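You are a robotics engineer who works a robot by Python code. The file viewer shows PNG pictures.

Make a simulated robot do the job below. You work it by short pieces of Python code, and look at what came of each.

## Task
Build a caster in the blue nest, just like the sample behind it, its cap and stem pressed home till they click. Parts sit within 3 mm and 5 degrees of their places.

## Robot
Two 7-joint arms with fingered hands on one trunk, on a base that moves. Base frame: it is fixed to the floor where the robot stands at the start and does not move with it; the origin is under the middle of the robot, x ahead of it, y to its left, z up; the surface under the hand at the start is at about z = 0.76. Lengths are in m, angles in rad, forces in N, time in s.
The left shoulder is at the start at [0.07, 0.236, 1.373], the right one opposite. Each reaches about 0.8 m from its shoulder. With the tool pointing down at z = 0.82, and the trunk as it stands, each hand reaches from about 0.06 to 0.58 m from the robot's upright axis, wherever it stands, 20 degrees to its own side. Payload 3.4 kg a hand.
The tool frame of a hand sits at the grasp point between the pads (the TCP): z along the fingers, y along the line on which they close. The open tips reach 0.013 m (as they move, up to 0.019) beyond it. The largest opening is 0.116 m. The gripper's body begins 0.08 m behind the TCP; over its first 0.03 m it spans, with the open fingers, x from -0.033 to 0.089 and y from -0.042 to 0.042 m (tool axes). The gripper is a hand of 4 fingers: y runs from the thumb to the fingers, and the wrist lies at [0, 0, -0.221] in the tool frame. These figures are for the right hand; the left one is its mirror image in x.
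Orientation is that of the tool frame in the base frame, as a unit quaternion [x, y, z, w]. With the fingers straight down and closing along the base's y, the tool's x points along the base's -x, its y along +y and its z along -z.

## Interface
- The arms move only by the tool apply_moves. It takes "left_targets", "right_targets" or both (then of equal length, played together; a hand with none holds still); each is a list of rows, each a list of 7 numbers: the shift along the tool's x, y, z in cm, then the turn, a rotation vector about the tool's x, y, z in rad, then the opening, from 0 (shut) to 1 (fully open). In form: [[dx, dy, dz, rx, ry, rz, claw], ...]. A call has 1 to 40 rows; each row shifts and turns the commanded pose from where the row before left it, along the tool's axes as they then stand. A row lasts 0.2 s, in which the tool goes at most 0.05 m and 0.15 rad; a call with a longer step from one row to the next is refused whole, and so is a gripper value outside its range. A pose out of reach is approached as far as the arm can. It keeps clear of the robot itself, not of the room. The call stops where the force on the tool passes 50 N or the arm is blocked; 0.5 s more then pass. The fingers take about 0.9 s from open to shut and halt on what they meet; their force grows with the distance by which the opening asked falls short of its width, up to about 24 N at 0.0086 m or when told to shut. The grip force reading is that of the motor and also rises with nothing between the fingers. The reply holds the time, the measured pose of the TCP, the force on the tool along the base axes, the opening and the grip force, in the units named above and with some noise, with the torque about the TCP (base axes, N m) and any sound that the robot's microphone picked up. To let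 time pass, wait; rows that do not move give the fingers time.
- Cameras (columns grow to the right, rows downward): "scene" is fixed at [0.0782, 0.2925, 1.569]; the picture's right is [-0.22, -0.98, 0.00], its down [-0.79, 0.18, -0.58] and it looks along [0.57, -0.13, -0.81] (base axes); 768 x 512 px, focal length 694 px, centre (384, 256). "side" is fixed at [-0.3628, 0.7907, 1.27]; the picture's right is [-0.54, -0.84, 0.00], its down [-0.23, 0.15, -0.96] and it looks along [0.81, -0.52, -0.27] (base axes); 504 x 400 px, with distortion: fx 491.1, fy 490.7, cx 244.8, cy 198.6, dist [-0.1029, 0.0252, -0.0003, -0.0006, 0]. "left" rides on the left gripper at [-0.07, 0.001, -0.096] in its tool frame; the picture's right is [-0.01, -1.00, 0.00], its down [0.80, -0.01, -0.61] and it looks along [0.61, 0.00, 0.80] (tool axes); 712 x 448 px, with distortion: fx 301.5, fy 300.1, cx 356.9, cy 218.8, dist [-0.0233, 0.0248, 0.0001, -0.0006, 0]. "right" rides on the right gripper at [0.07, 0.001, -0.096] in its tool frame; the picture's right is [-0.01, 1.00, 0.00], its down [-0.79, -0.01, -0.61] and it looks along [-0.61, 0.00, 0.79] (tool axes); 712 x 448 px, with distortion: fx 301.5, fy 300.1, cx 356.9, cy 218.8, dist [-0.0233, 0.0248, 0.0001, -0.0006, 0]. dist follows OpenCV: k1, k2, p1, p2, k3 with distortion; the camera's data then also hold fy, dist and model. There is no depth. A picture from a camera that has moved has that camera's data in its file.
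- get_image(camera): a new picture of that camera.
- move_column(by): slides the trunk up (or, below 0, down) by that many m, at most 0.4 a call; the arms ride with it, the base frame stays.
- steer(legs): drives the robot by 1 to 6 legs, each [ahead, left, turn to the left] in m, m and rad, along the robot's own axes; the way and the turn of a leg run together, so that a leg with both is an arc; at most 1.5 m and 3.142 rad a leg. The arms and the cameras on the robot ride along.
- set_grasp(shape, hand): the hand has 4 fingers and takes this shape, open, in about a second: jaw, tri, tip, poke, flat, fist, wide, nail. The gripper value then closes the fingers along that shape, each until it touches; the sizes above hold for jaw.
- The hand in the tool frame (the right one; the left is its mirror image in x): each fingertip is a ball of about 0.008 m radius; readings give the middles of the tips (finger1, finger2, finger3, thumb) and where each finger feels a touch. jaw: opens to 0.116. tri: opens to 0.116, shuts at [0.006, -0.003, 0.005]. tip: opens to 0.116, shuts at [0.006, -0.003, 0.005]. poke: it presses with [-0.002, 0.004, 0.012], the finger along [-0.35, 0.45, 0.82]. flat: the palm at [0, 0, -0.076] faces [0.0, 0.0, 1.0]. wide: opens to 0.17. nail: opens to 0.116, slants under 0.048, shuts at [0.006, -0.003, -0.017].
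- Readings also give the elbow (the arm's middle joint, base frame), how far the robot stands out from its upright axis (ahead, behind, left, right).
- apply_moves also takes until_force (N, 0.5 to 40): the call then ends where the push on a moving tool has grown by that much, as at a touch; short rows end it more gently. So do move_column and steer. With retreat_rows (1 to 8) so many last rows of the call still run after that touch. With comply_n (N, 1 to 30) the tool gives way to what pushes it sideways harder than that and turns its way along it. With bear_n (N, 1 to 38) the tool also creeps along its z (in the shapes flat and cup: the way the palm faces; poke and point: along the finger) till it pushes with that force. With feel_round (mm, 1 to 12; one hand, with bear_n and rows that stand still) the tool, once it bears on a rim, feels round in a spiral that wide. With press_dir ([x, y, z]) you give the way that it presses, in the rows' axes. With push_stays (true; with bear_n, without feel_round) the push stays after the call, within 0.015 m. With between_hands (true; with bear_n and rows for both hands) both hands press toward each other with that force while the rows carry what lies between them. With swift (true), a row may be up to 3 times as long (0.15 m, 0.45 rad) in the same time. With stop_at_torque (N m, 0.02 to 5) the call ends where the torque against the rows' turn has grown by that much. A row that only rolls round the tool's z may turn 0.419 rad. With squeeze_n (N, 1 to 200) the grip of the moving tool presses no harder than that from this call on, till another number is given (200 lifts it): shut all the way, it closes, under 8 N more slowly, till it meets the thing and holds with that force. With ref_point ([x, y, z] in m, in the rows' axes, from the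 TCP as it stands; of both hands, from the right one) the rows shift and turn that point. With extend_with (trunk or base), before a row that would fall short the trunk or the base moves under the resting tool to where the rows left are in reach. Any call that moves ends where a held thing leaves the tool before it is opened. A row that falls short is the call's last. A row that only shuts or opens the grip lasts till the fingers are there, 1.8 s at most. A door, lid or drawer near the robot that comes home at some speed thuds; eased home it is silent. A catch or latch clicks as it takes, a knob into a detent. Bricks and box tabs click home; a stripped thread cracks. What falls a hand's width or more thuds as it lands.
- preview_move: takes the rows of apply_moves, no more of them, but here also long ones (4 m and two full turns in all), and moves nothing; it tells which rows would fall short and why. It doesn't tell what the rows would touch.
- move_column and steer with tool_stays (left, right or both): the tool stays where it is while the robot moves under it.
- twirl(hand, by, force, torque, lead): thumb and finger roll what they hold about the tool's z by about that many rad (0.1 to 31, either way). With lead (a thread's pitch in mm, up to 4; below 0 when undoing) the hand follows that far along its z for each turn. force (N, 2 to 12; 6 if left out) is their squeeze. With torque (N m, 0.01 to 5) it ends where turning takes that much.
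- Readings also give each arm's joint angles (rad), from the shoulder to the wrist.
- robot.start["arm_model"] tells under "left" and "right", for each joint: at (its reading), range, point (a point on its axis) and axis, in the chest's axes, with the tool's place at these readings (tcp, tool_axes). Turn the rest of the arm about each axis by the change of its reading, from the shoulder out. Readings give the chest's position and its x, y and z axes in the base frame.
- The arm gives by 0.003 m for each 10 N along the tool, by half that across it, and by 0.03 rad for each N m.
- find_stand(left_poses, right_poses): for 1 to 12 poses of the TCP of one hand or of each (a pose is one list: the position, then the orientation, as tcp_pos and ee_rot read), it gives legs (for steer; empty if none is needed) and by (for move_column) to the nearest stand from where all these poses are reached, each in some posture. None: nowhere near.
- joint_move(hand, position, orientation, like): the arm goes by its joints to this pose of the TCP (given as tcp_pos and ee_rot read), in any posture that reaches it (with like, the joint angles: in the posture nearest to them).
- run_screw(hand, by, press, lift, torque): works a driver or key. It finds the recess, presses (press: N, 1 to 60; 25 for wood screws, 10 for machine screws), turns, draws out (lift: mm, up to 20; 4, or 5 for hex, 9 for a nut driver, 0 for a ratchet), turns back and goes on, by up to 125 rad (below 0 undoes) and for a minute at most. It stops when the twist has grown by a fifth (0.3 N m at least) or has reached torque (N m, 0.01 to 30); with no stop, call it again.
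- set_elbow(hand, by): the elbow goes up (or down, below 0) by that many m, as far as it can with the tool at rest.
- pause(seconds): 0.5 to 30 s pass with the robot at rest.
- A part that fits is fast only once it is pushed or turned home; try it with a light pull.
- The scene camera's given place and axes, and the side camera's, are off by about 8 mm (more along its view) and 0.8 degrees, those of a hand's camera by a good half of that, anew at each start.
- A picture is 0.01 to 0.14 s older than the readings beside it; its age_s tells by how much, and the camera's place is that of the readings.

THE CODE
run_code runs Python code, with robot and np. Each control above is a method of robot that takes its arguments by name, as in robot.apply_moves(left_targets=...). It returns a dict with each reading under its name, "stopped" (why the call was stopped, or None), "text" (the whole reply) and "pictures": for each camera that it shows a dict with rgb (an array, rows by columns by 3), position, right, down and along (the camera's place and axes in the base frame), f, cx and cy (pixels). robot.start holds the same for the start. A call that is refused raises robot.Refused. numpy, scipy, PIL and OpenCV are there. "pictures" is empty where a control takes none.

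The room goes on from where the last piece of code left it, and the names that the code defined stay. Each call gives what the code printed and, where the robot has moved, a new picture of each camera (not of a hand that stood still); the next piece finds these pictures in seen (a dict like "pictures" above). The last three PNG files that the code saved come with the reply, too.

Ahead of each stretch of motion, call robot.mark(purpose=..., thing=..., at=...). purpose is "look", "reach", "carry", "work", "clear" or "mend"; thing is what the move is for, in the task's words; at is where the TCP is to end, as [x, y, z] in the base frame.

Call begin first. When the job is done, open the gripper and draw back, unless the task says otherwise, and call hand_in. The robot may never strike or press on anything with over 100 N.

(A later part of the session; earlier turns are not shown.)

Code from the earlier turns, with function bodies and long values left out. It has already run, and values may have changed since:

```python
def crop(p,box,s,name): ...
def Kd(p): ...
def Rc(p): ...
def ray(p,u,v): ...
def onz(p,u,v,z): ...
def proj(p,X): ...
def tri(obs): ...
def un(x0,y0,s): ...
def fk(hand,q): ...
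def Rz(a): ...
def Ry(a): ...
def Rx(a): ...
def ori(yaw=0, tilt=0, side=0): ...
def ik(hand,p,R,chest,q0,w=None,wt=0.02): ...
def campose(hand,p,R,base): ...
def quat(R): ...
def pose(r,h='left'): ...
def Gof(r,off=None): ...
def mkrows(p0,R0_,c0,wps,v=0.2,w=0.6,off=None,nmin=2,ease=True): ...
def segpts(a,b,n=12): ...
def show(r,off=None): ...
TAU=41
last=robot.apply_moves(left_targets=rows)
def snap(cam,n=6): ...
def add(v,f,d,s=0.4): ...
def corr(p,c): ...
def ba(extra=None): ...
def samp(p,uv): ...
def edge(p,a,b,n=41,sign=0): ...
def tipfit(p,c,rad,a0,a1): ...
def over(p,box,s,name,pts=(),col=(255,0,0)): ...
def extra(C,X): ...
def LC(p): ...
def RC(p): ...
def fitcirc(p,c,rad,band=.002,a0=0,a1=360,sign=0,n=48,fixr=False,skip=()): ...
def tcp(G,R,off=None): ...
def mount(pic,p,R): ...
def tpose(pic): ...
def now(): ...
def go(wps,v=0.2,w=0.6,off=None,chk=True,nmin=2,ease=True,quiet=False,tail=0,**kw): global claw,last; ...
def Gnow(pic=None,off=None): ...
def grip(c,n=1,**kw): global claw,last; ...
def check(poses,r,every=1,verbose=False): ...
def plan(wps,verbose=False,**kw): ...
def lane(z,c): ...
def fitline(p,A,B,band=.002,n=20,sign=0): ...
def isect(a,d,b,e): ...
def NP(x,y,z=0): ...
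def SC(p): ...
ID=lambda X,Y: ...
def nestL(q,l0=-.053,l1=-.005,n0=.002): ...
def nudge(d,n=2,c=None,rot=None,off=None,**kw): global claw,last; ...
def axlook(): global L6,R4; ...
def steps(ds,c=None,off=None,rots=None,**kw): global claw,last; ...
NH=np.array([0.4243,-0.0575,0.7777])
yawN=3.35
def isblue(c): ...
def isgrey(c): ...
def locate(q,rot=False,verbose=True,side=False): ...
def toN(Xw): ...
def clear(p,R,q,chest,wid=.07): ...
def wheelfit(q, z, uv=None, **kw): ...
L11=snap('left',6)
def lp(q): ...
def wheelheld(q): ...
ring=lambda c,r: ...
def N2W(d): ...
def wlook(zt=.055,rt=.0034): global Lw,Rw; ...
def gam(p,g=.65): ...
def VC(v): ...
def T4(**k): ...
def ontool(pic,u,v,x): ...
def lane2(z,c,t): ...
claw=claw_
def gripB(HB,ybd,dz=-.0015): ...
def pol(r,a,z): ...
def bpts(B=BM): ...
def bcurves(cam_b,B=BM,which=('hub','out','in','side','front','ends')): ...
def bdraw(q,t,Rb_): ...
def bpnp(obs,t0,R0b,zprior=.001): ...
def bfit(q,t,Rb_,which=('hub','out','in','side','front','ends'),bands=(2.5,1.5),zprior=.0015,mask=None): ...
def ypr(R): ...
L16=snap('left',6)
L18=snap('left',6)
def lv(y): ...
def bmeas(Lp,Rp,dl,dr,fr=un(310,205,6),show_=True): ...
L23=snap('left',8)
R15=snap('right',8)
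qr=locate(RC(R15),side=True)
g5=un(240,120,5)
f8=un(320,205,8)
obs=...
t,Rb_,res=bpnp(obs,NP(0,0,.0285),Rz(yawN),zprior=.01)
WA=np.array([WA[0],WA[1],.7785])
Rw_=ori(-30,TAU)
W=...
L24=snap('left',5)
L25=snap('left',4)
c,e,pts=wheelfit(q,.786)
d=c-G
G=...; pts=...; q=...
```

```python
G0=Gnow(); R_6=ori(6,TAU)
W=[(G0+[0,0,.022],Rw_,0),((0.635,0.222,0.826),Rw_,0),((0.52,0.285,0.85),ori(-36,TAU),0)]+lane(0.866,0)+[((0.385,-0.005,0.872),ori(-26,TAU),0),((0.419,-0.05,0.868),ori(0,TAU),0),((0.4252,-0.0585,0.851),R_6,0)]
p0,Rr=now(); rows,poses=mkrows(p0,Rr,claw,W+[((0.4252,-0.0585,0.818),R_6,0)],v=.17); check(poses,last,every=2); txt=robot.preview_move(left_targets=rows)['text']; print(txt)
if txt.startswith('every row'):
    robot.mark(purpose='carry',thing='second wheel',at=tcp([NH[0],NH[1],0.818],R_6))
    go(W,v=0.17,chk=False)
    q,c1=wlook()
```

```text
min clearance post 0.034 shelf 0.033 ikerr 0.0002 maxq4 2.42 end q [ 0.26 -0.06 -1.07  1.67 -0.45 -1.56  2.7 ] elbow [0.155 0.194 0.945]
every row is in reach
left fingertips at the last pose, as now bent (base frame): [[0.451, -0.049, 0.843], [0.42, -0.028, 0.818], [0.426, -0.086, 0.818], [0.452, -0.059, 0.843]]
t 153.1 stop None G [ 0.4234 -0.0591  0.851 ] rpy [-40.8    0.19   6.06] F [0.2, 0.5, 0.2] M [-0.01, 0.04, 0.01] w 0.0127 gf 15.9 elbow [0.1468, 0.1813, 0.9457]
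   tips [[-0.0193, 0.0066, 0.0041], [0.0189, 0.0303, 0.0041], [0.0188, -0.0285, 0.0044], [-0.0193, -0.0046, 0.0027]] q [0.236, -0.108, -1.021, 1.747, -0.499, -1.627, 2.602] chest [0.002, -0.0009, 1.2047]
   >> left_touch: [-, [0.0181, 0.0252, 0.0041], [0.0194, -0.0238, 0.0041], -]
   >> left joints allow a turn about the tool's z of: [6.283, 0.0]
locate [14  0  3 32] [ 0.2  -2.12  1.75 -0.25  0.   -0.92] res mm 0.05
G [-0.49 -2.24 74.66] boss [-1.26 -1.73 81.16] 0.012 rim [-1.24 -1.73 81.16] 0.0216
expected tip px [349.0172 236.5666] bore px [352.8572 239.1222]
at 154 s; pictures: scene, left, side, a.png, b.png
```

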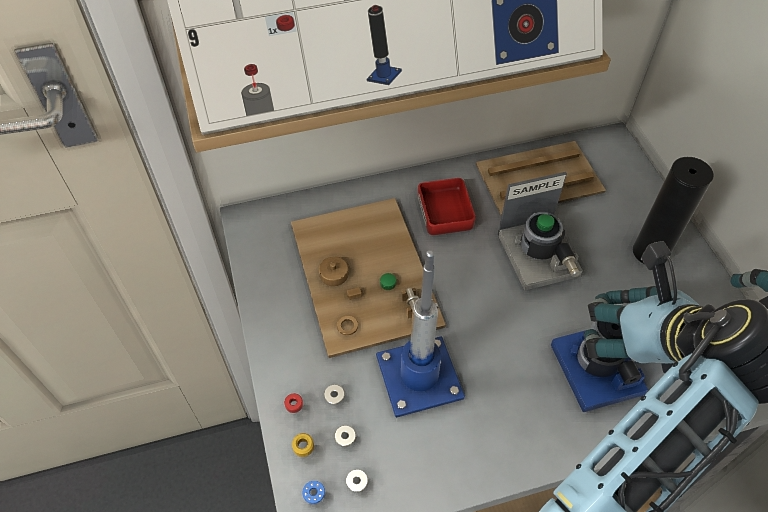

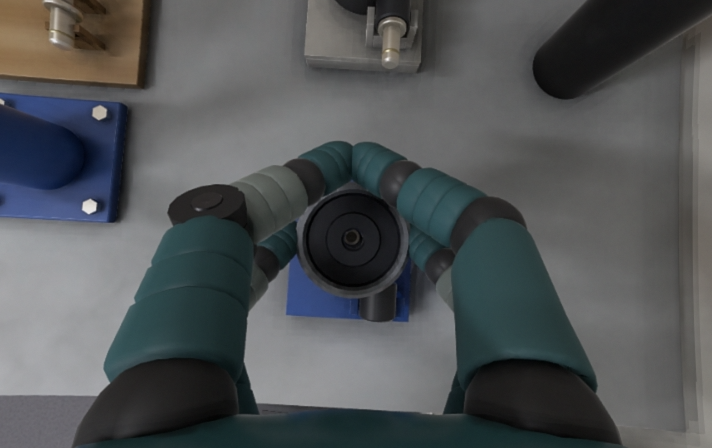

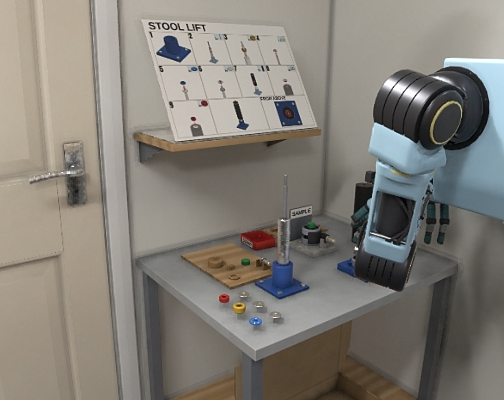

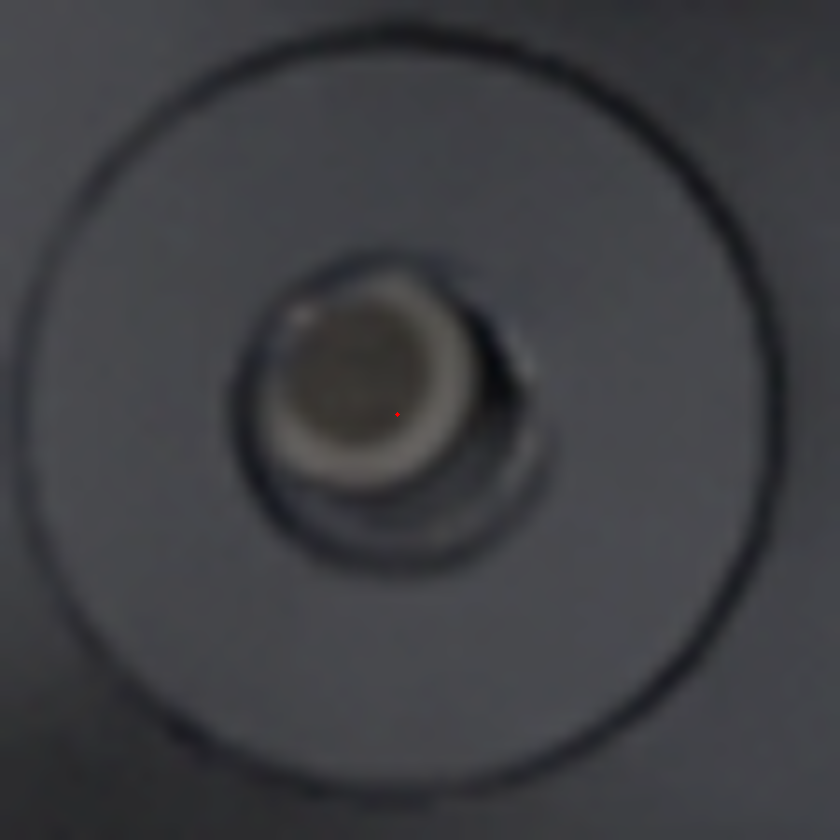

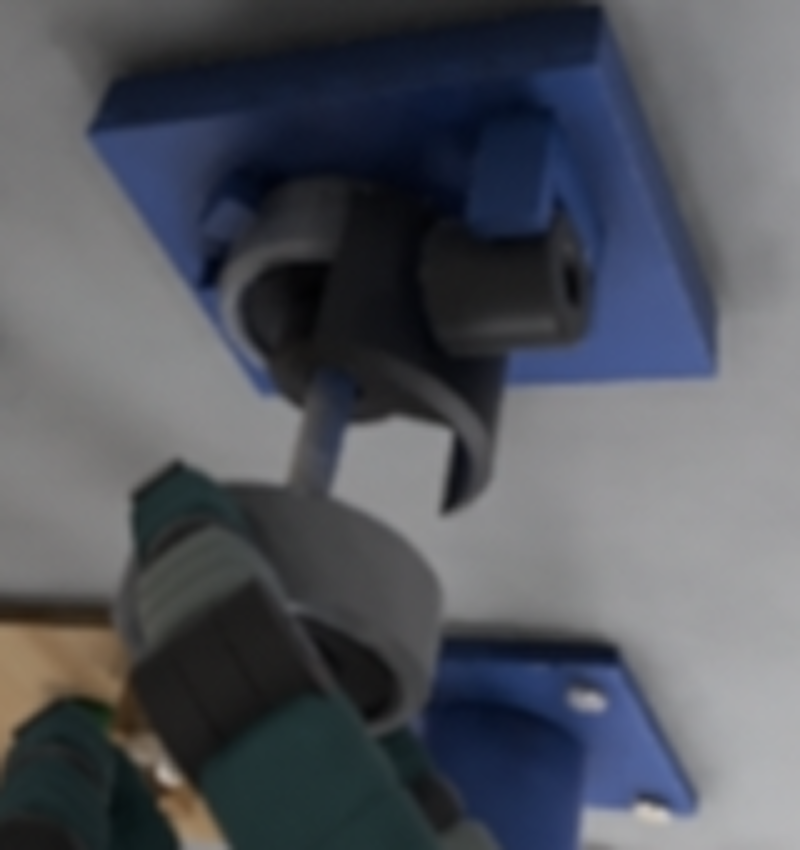

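```python
d=N2W([1.0,.9,0])
steps([d*.6+[0,0,-.002],d*.4+[0,0,-.002]])
q,c1=wlook()
```

```text
t 156.5 stop None G [ 0.4265 -0.0567  0.8475] rpy [-40.8    0.26   6.21] F [0.3, 0.0, 0.3] M [0.03, -0.02, 0.02] w 0.0127 gf 15.2 elbow [0.1481, 0.1849, 0.947]
   tips [[-0.0193, 0.0066, 0.0041], [0.0189, 0.0303, 0.0041], [0.0188, -0.0285, 0.0044], [-0.0193, -0.0046, 0.0027]] q [0.232, -0.099, -1.016, 1.744, -0.496, -1.614, 2.602] chest [0.002, -0.0008, 1.2047]
   >> left_touch: [-, [0.0185, 0.0245, 0.0037], [0.0184, -0.0235, 0.0043], -]
   >> left joints allow a turn about the tool's z of: [6.283, 0.0]
   asked [ 0.95  0.96 -4.  ] true [ 0.55  1.58 -4.6 ] turn [-0.05  0.02  0.05] now [ 0.4257 -0.0564  0.8473]
locate [16  0  4 31] [ 0.01 -0.98  2.21 -0.12  0.04 -1.23] res mm 0.05
G [ 1.56  0.   71.76] boss [ 0.79  0.53 78.26] 0.012 rim [ 0.8   0.52 78.26] 0.0216
expected tip px [353.091  240.9074] bore px [352.8561 239.1244]
at 157 s; pictures: scene, left, side, a.png, b.png
```

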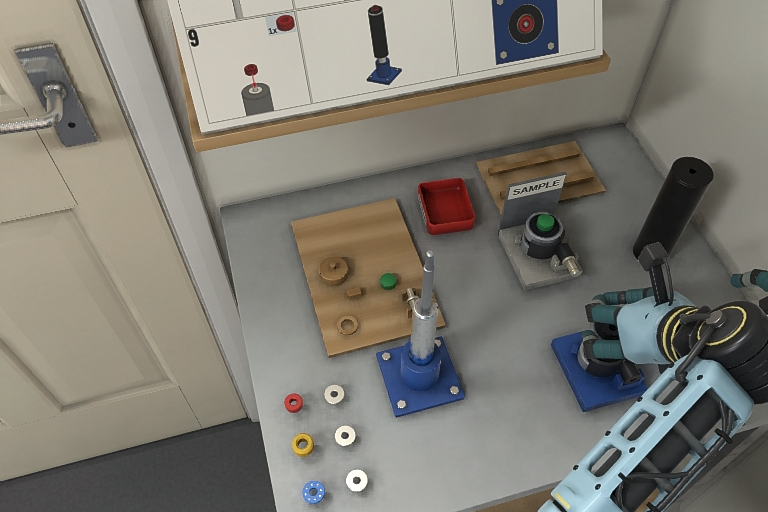

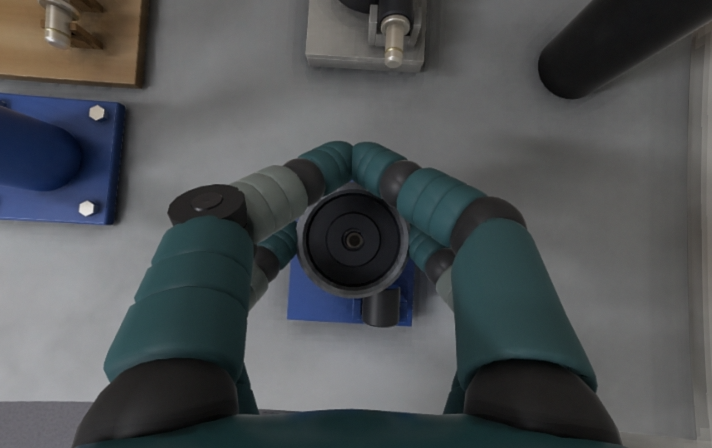

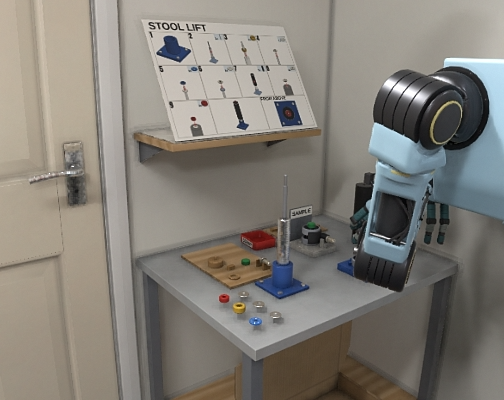

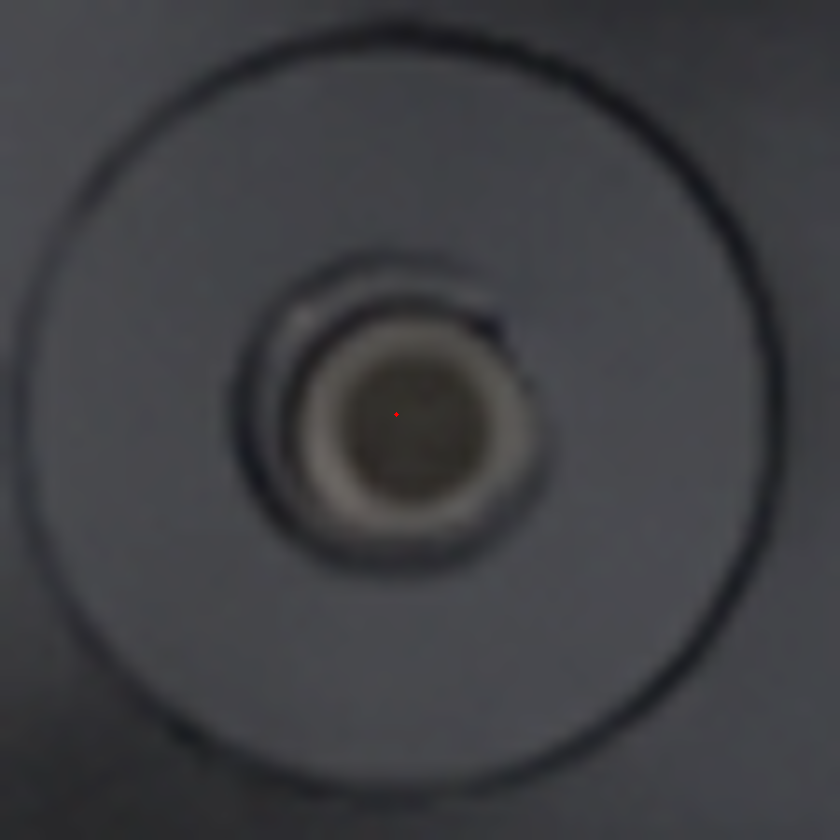

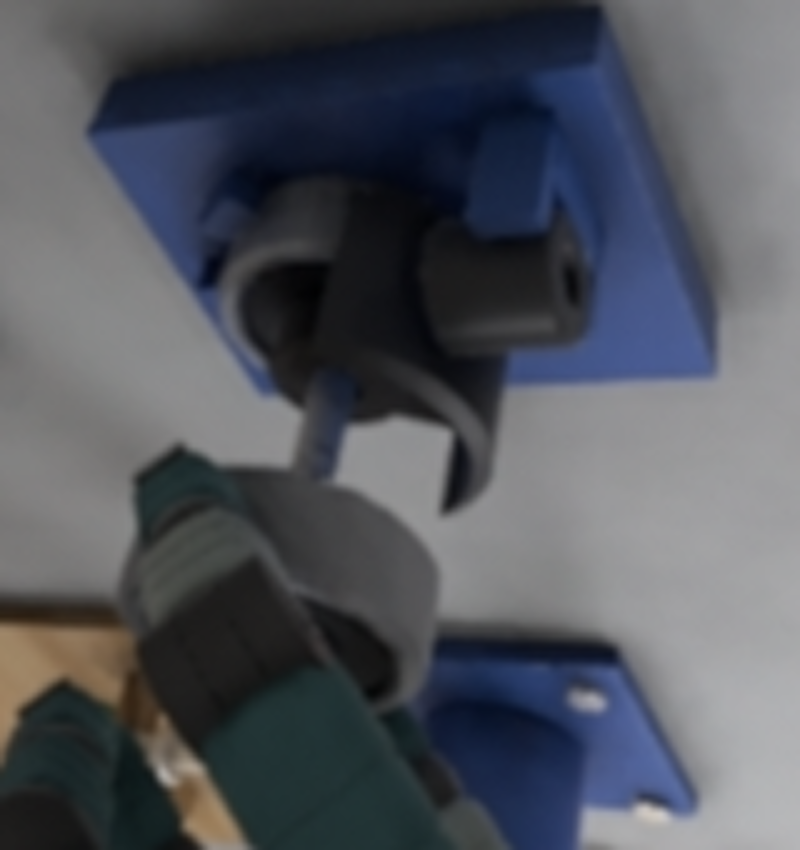

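```python
steps([N2W([-.1,-.3,-2]),[0,0,-.003],[0,0,-.004],[0,0,-.005],[0,0,-.005],[0,0,-.004],[0,0,-.003],[0,0,-.002],[0,0,-.002],[0,0,-.0015],[0,0,-.0015]],until_force=3.5)
q,c1=wlook()
```

```text
t 162.2 stop stopped in row 11 (left hand): the force on the tool changed by as much as was asked; the commanded pose now lies on the row's line, as far along as the tool got G [ 0.4242 -0.0565  0.8166] rpy [-40.8    0.26   6.21] F [-0.9, 0.7, 0.1] M [0.0, -0.02, 0.03] w 0.0127 gf 16.2 elbow [0.1394, 0.1855, 0.9428]
   tips [[-0.0193, 0.0066, 0.0041], [0.0191, 0.0294, 0.003], [0.0186, -0.0293, 0.004], [-0.0193, -0.0046, 0.0027]] q [0.202, -0.087, -1.021, 1.674, -0.513, -1.531, 2.649] chest [0.002, -0.0007, 1.2046]
   >> left_touch: [-, [0.0184, 0.0239, 0.0036], [0.0186, -0.0244, 0.0044], -]
   >> left joints allow a turn about the tool's z of: [6.283, -0.175]
   >> stopped in row 11 (left hand): the force on the tool changed by as much as was asked; the commanded pose now lies on the row's line, as far along as the tool got
   asked [ -0.08  -0.31 -33.  ] true [ -1.13  -0.78 -31.1 ] turn [ 0.05  0.01 -0.05] now [ 0.4246 -0.0573  0.8163]
locate [13  0  4 30] [ 0.07 -1.    2.4  -0.09  0.04  0.71] res mm 0.05
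G [ 0.31 -0.91 40.95] boss [-0.41 -0.43 47.45] 0.0119 rim [-0.44 -0.46 47.45] 0.0216
expected tip px [350.8672 238.7581] bore px [352.9772 239.0108]
at 163 s; pictures: scene, left, side, a.png, b.png
```

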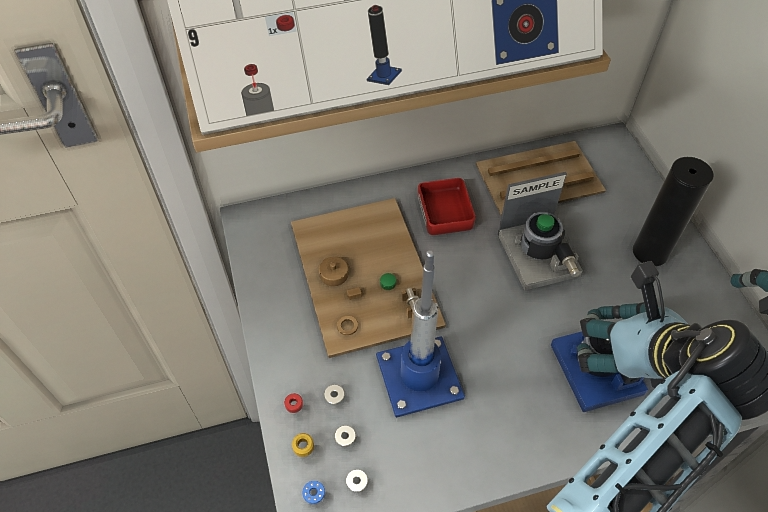

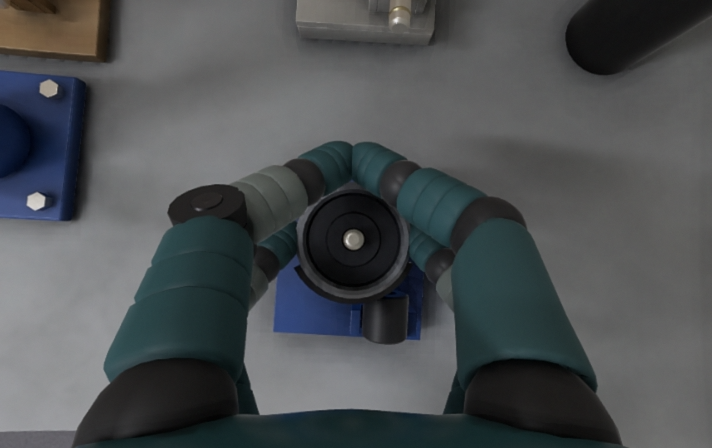

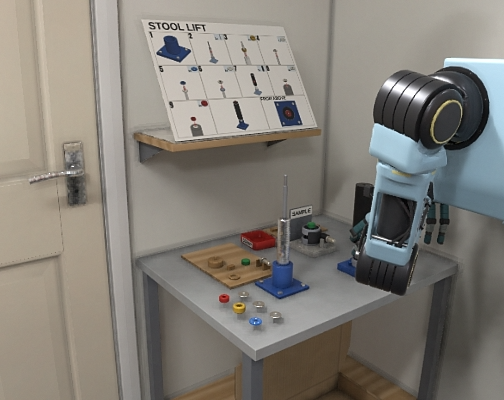

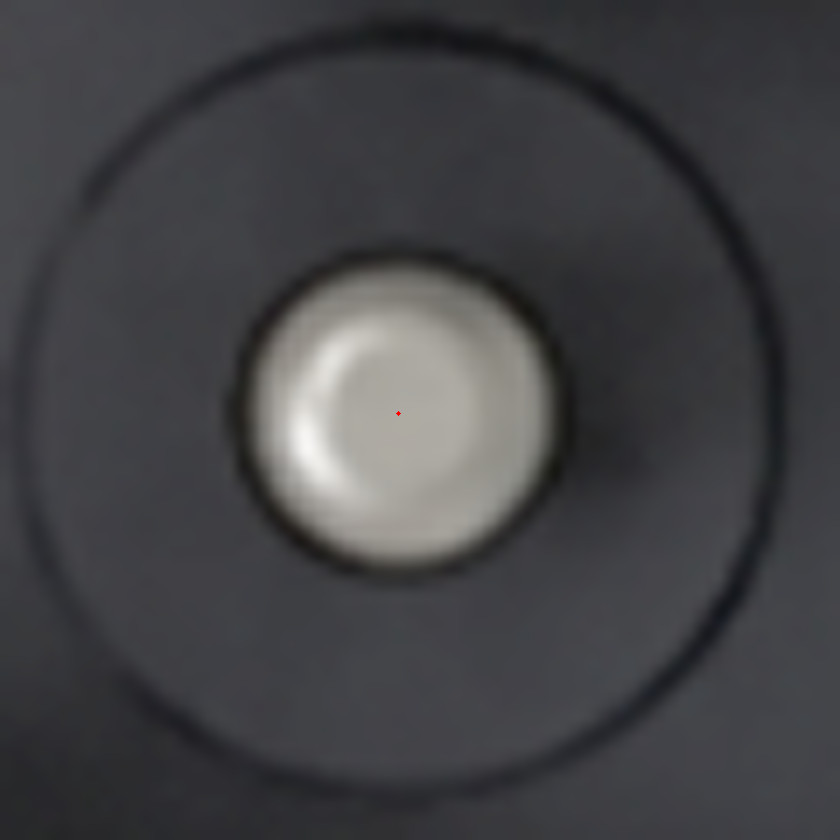

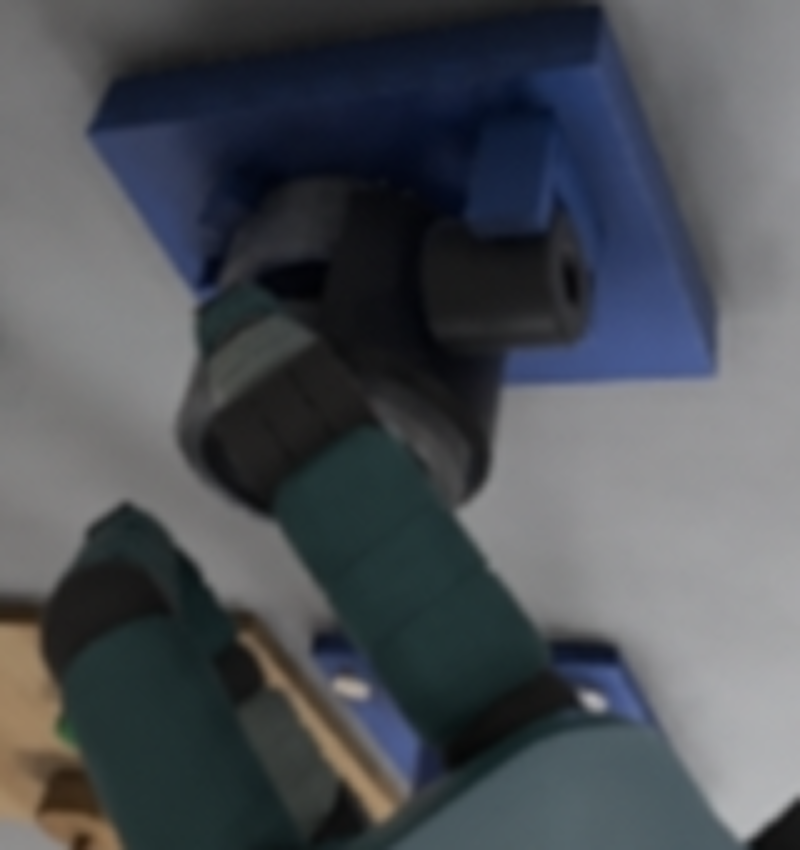

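```python
Sc4=snap('scene',8)
crop(gam(L16,.8),(535,165,665,270),9,'a.png'); crop(gam(Sc4,.8),(365,260,455,335),11,'b.png'); crop(gam(L11,.8),(0,0,110,90),10,'c.png')
print('cap',onz(SC(Sc4),388.5,279.5,.7775))
```

```text
cap [0.598  0.1736 0.7775]
at 165 s; pictures: a.png, b.png, c.png
```

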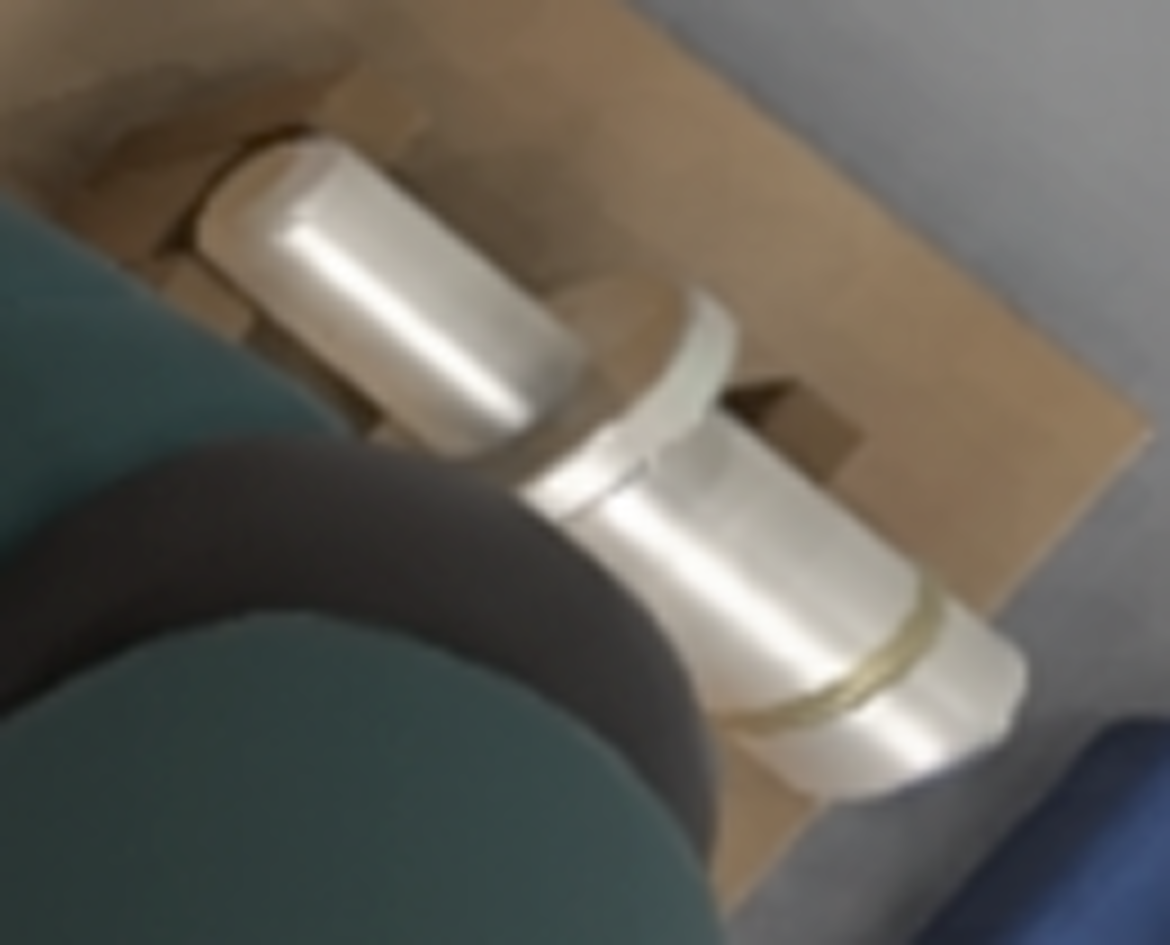

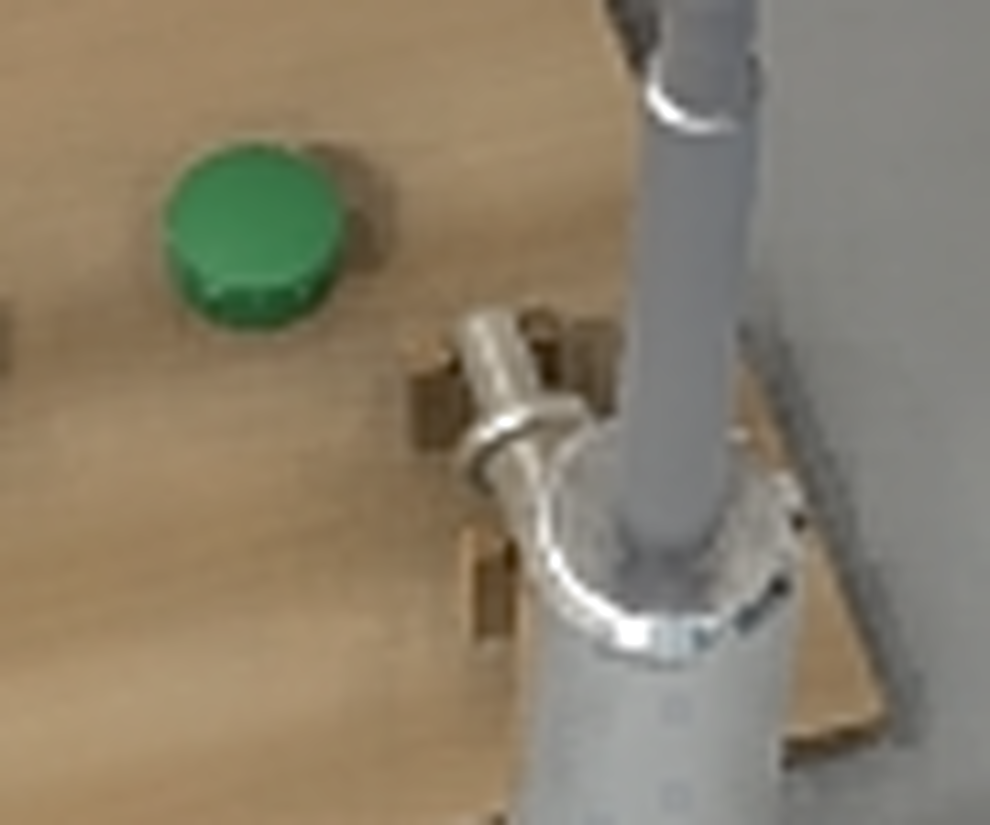

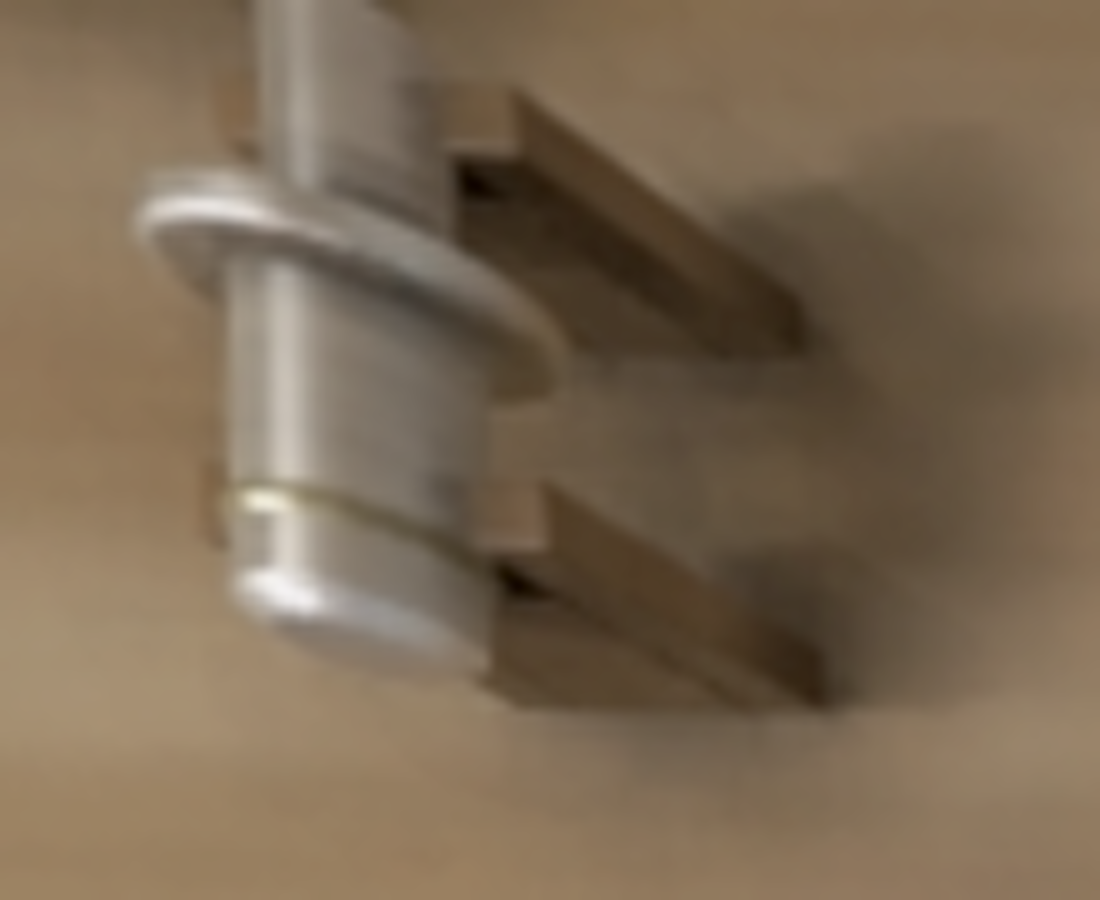

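```python
CP=onz(SC(Sc4),*un(365,260,11)(254,217),.7775); print(CP)
GC=np.array([CP[0],CP[1],.7752]); Rcp=ori(-70,TAU)
G0=Gnow(); p0,Rr=now()
Wc=lambda G0,Rr:[(G0+[0,0,.02],Rr,.55),(G0+[-.004,.004,.042],ori(1,TAU),.5),((0.385,-0.005,0.866),ori(-27,TAU),.4)]+lane2(0.864,.32,TAU)[:0:-1]+[((0.415,0.30,.862),ori(-55,TAU),.3),((0.51,0.28,0.848),ori(-62,TAU),.3),((0.575,0.21,0.822),Rcp,.3),((GC[0],GC[1],0.798),Rcp,.3)]
claw_=claw; claw=.55; plan(Wc(G0,Rr)+[(GC,Rcp,.3)],verbose=True,v=.19); claw=claw_
```

```text
[0.5986 0.1747 0.7775]
27 rows
[ 0.425 -0.057  0.824] post 0.142 [ 0.21 -0.09 -1.01  1.69 -0.51 -1.54  2.64] [0.14  0.185 0.944]
[ 0.424 -0.057  0.845] post 0.142 [ 0.22 -0.09 -1.01  1.74 -0.49 -1.59  2.59] [0.143 0.184 0.945]
[ 0.418 -0.05   0.86 ] post 0.135 [ 0.22 -0.02 -1.01  1.87 -0.41 -1.59  2.48] [0.143 0.204 0.942]
[ 0.41  -0.041  0.863] post 0.127 [ 0.2   0.07 -1.    1.97 -0.33 -1.55  2.39] [0.14  0.228 0.939]
[ 0.401 -0.029  0.865] post 0.117 [ 0.19  0.16 -0.98  2.07 -0.23 -1.51  2.3 ] [0.135 0.255 0.939]
[ 0.392 -0.016  0.866] post 0.107 [ 0.17  0.27 -0.96  2.16 -0.13 -1.45  2.22] [0.131 0.284 0.942]
[ 0.383 -0.002  0.866] post 0.097 [ 0.16  0.38 -0.93  2.24 -0.   -1.39  2.13] [0.127 0.314 0.949]
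[0.373 0.012 0.866] post 0.087 [ 0.15  0.5  -0.9   2.3   0.14 -1.3   2.03] [0.124 0.347 0.96 ]
[0.361 0.028 0.865] post 0.078 [ 0.14  0.64 -0.86  2.35  0.31 -1.2   1.92] [0.121 0.381 0.978]
[0.351 0.046 0.865] post 0.070 [ 0.14  0.78 -0.82  2.38  0.49 -1.09  1.79] [0.118 0.412 1.002]
[0.343 0.066 0.864] post 0.062 [ 0.14  0.92 -0.79  2.4   0.67 -0.99  1.65] [0.115 0.439 1.028]
[0.34  0.089 0.864] post 0.053 [ 0.13  1.05 -0.75  2.4   0.82 -0.89  1.54] [0.11  0.462 1.057]
[0.34  0.12  0.864] post 0.038 [ 0.11  1.21 -0.71  2.39  0.99 -0.76  1.43] [0.103 0.483 1.094]
[0.342 0.16  0.864] post 0.035 [ 0.08  1.4  -0.69  2.37  1.23 -0.6   1.24] [0.096 0.5   1.143]
[0.344 0.2   0.864] post 0.040 [ 0.07  1.56 -0.7   2.31  1.55 -0.48  0.95] [0.092 0.507 1.187]
[0.35  0.235 0.864] post 0.056 [ 0.11  1.66 -0.75  2.25  1.86 -0.42  0.66] [0.089 0.508 1.213]
[0.372 0.272 0.863] post 0.081 [ 0.15  1.69 -0.79  2.16  2.05 -0.42  0.53] [0.087 0.508 1.221]
[0.403 0.297 0.862] post 0.085 [ 0.17  1.64 -0.75  2.05  2.05 -0.47  0.56] [0.09  0.508 1.207]
[0.434 0.299 0.861] post 0.068 [ 0.25  1.49 -0.73  1.94  1.93 -0.6   0.64] [0.099 0.505 1.172]
[0.472 0.292 0.855] post 0.053 [ 0.39  1.3  -0.74  1.77  1.82 -0.78  0.63] [0.124 0.492 1.127]
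[0.508 0.281 0.849] post 0.048 [ 0.52  1.12 -0.78  1.59  1.77 -0.91  0.57] [0.156 0.471 1.097]
[0.535 0.262 0.841] post 0.047 [ 0.63  0.97 -0.82  1.43  1.73 -1.    0.51] [0.186 0.448 1.079]
[0.559 0.232 0.831] post 0.037 [ 0.72  0.82 -0.86  1.28  1.69 -1.05  0.45] [0.217 0.42  1.066]
[0.58  0.203 0.819] post 0.043 [ 0.79  0.69 -0.9   1.14  1.65 -1.06  0.42] [0.241 0.39  1.059]
[0.598 0.176 0.802] post 0.041 [ 0.83  0.56 -0.92  0.98  1.63 -1.03  0.38] [0.261 0.359 1.054]
[0.599 0.175 0.783] post 0.041 [ 0.83  0.52 -0.92  0.91  1.64 -1.02  0.32] [0.264 0.349 1.05 ]
[0.599 0.175 0.775] post 0.041 [ 0.82  0.5  -0.92  0.87  1.64 -1.01  0.29] [0.265 0.345 1.048]
min clearance post 0.035 shelf 0.037 ikerr 0.0001 maxq4 2.40 end q [ 0.82  0.5  -0.92  0.87  1.64 -1.01  0.29] elbow [0.265 0.345 1.048]
every row is in reach
left fingertips at the last pose, as now bent (base frame): [[0.614, 0.15, 0.8], [0.626, 0.185, 0.775], [0.571, 0.165, 0.775], [0.604, 0.147, 0.801]]
at 170 s; pictures: scene, side
```

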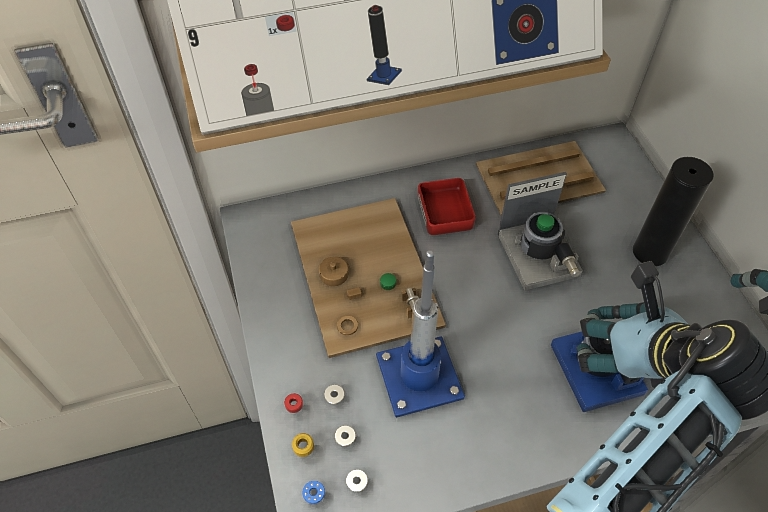

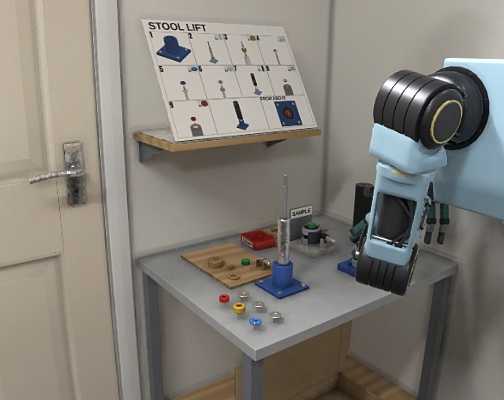

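```python
robot.mark(purpose='clear',thing='second wheel',at=tcp(G0+[0,0,.04],Rr))
grip(.55)
G0=Gnow(); p0,Rr=now(); W=Wc(G0,Rr); W[-1]=((GC[0],GC[1],0.803),Rcp,.3); W[-2]=((0.575,0.21,0.825),Rcp,.3)
robot.mark(purpose='reach',thing='cap',at=tcp(GC,Rcp))
go(W,v=.19,chk=False)
L27=snap('left',6); R16=snap('right',8); q=LC(L27); G=Gnow(L27)
c,rad,e,pts=fitcirc(q,CP,.011,band=.003); print('cap',c,rad,e,'G',G,((c-G)*1000).round(2))
over(gam(L27,.8),(260,120,540,330),5,'a.png',pts+list(proj(q,[G]))); crop(gam(R16),(320,205,460,355),7,'b.png')
```

```text
t 170.6 stop None G [ 0.4241 -0.0567  0.8167] rpy [-40.8    0.19   6.06] F [-0.6, 0.9, -0.7] M [0.01, -0.02, -0.01] w 0.063 gf 0.1 elbow [0.1394, 0.1855, 0.9428]
   tips [[-0.019, 0.0392, 0.0048], [0.0195, 0.0414, 0.0036], [0.0193, -0.0412, 0.0043], [-0.0187, -0.0393, 0.0042]] q [0.202, -0.087, -1.021, 1.674, -0.513, -1.531, 2.649] chest [0.002, -0.0008, 1.2047]
   >> left joints allow a turn about the tool's z of: [6.283, -0.175]
t 176.9 stop None G [0.6008 0.1756 0.8025] rpy [-40.86   0.05 -70.07] F [0.4, -0.4, -1.0] M [0.02, -0.03, 0.02] w 0.035 gf 0.0 elbow [0.2614, 0.3581, 1.0447]
   tips [[-0.0193, 0.0262, 0.005], [0.0187, 0.0263, 0.0055], [0.0189, -0.0269, 0.0038], [-0.0188, -0.0251, 0.0042]] q [0.794, 0.531, -0.813, 1.005, 1.527, -1.084, 0.401] chest [0.0027, -0.0005, 1.2037]
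   >> left joints allow a turn about the tool's z of: [3.316, -2.618]
cap [0.5965 0.1742 0.7775] 0.010906801840037329 0.06858757390413117 G [0.6005 0.1741 0.803 ] [ -3.93   0.06 -25.46]
at 177 s; pictures: scene, left, side, a.png, b.png
```

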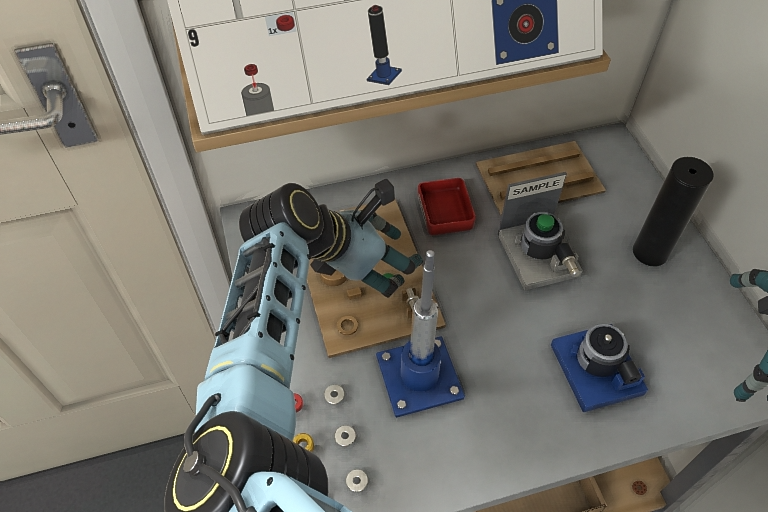

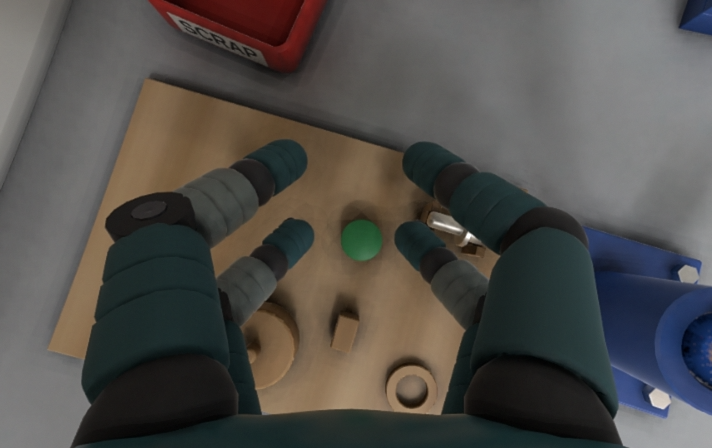

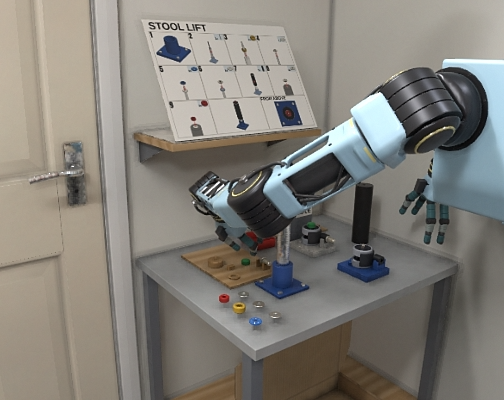

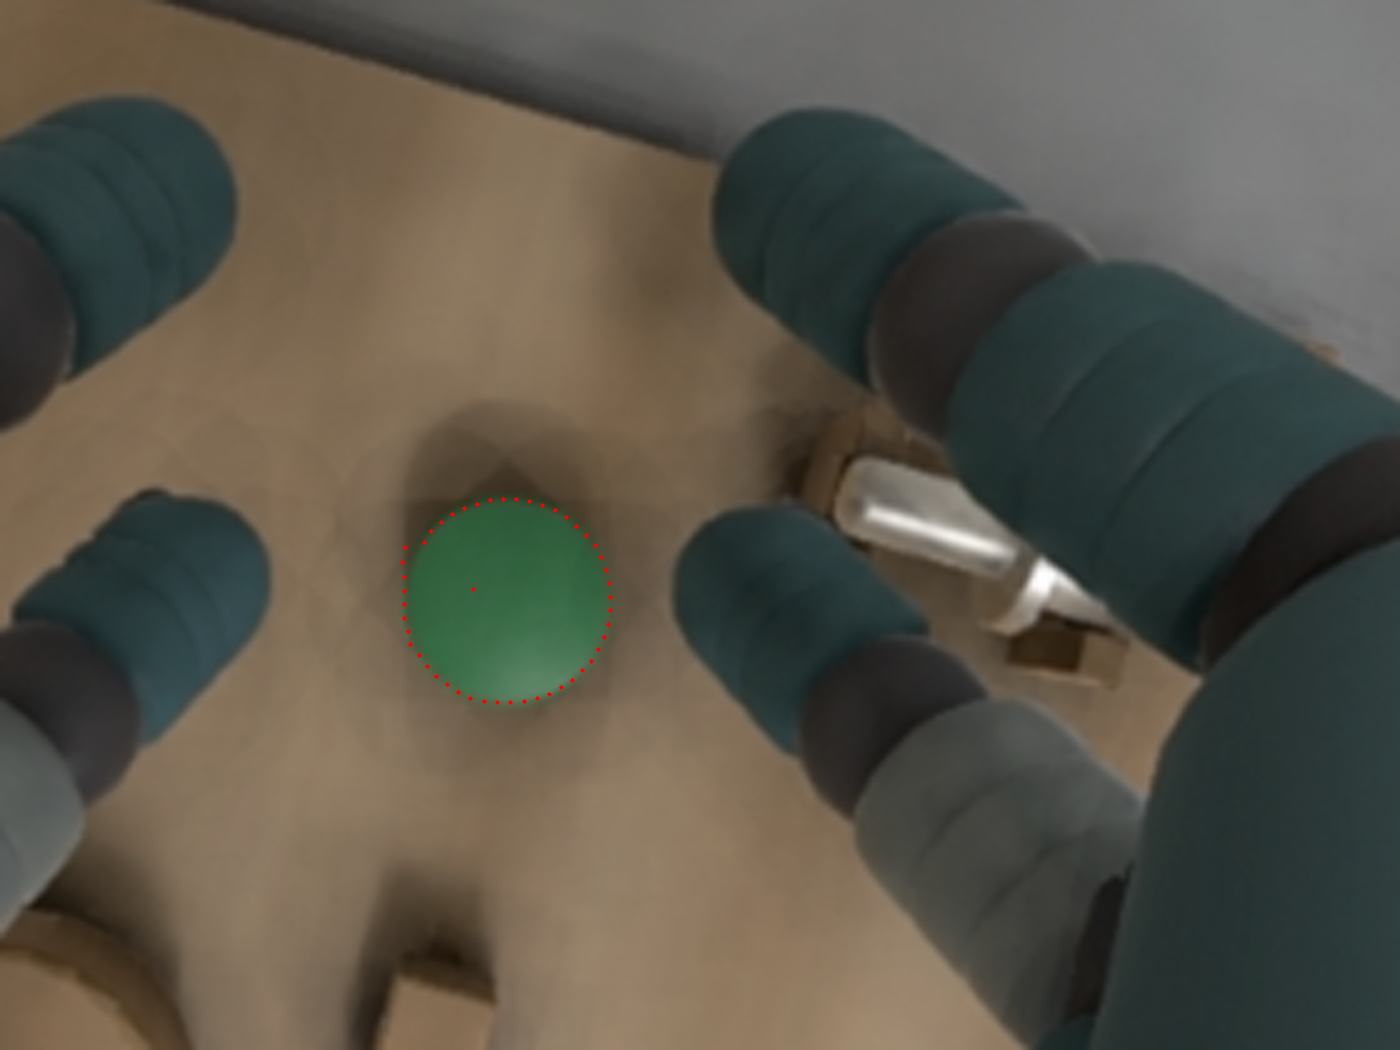

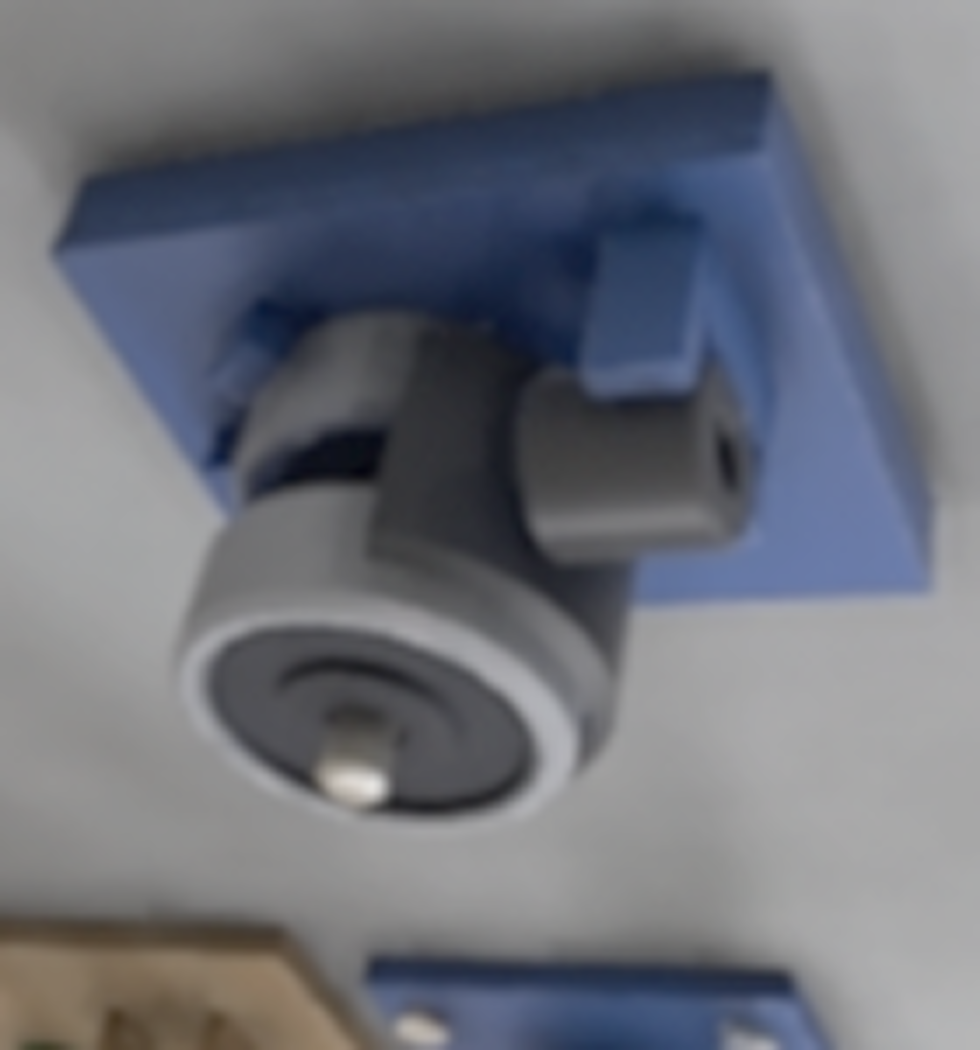

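```python
L28=snap('left'); Sc8=snap('scene'); R28=snap('right')
crop(L28,(0,0,712,448),2,'a.png'); crop(Sc8,(0,0,768,512),2,'b.png'); crop(R28,(0,0,712,448),2,'c.png')
```

```text
at 177 s; pictures: a.png, b.png, c.png
```

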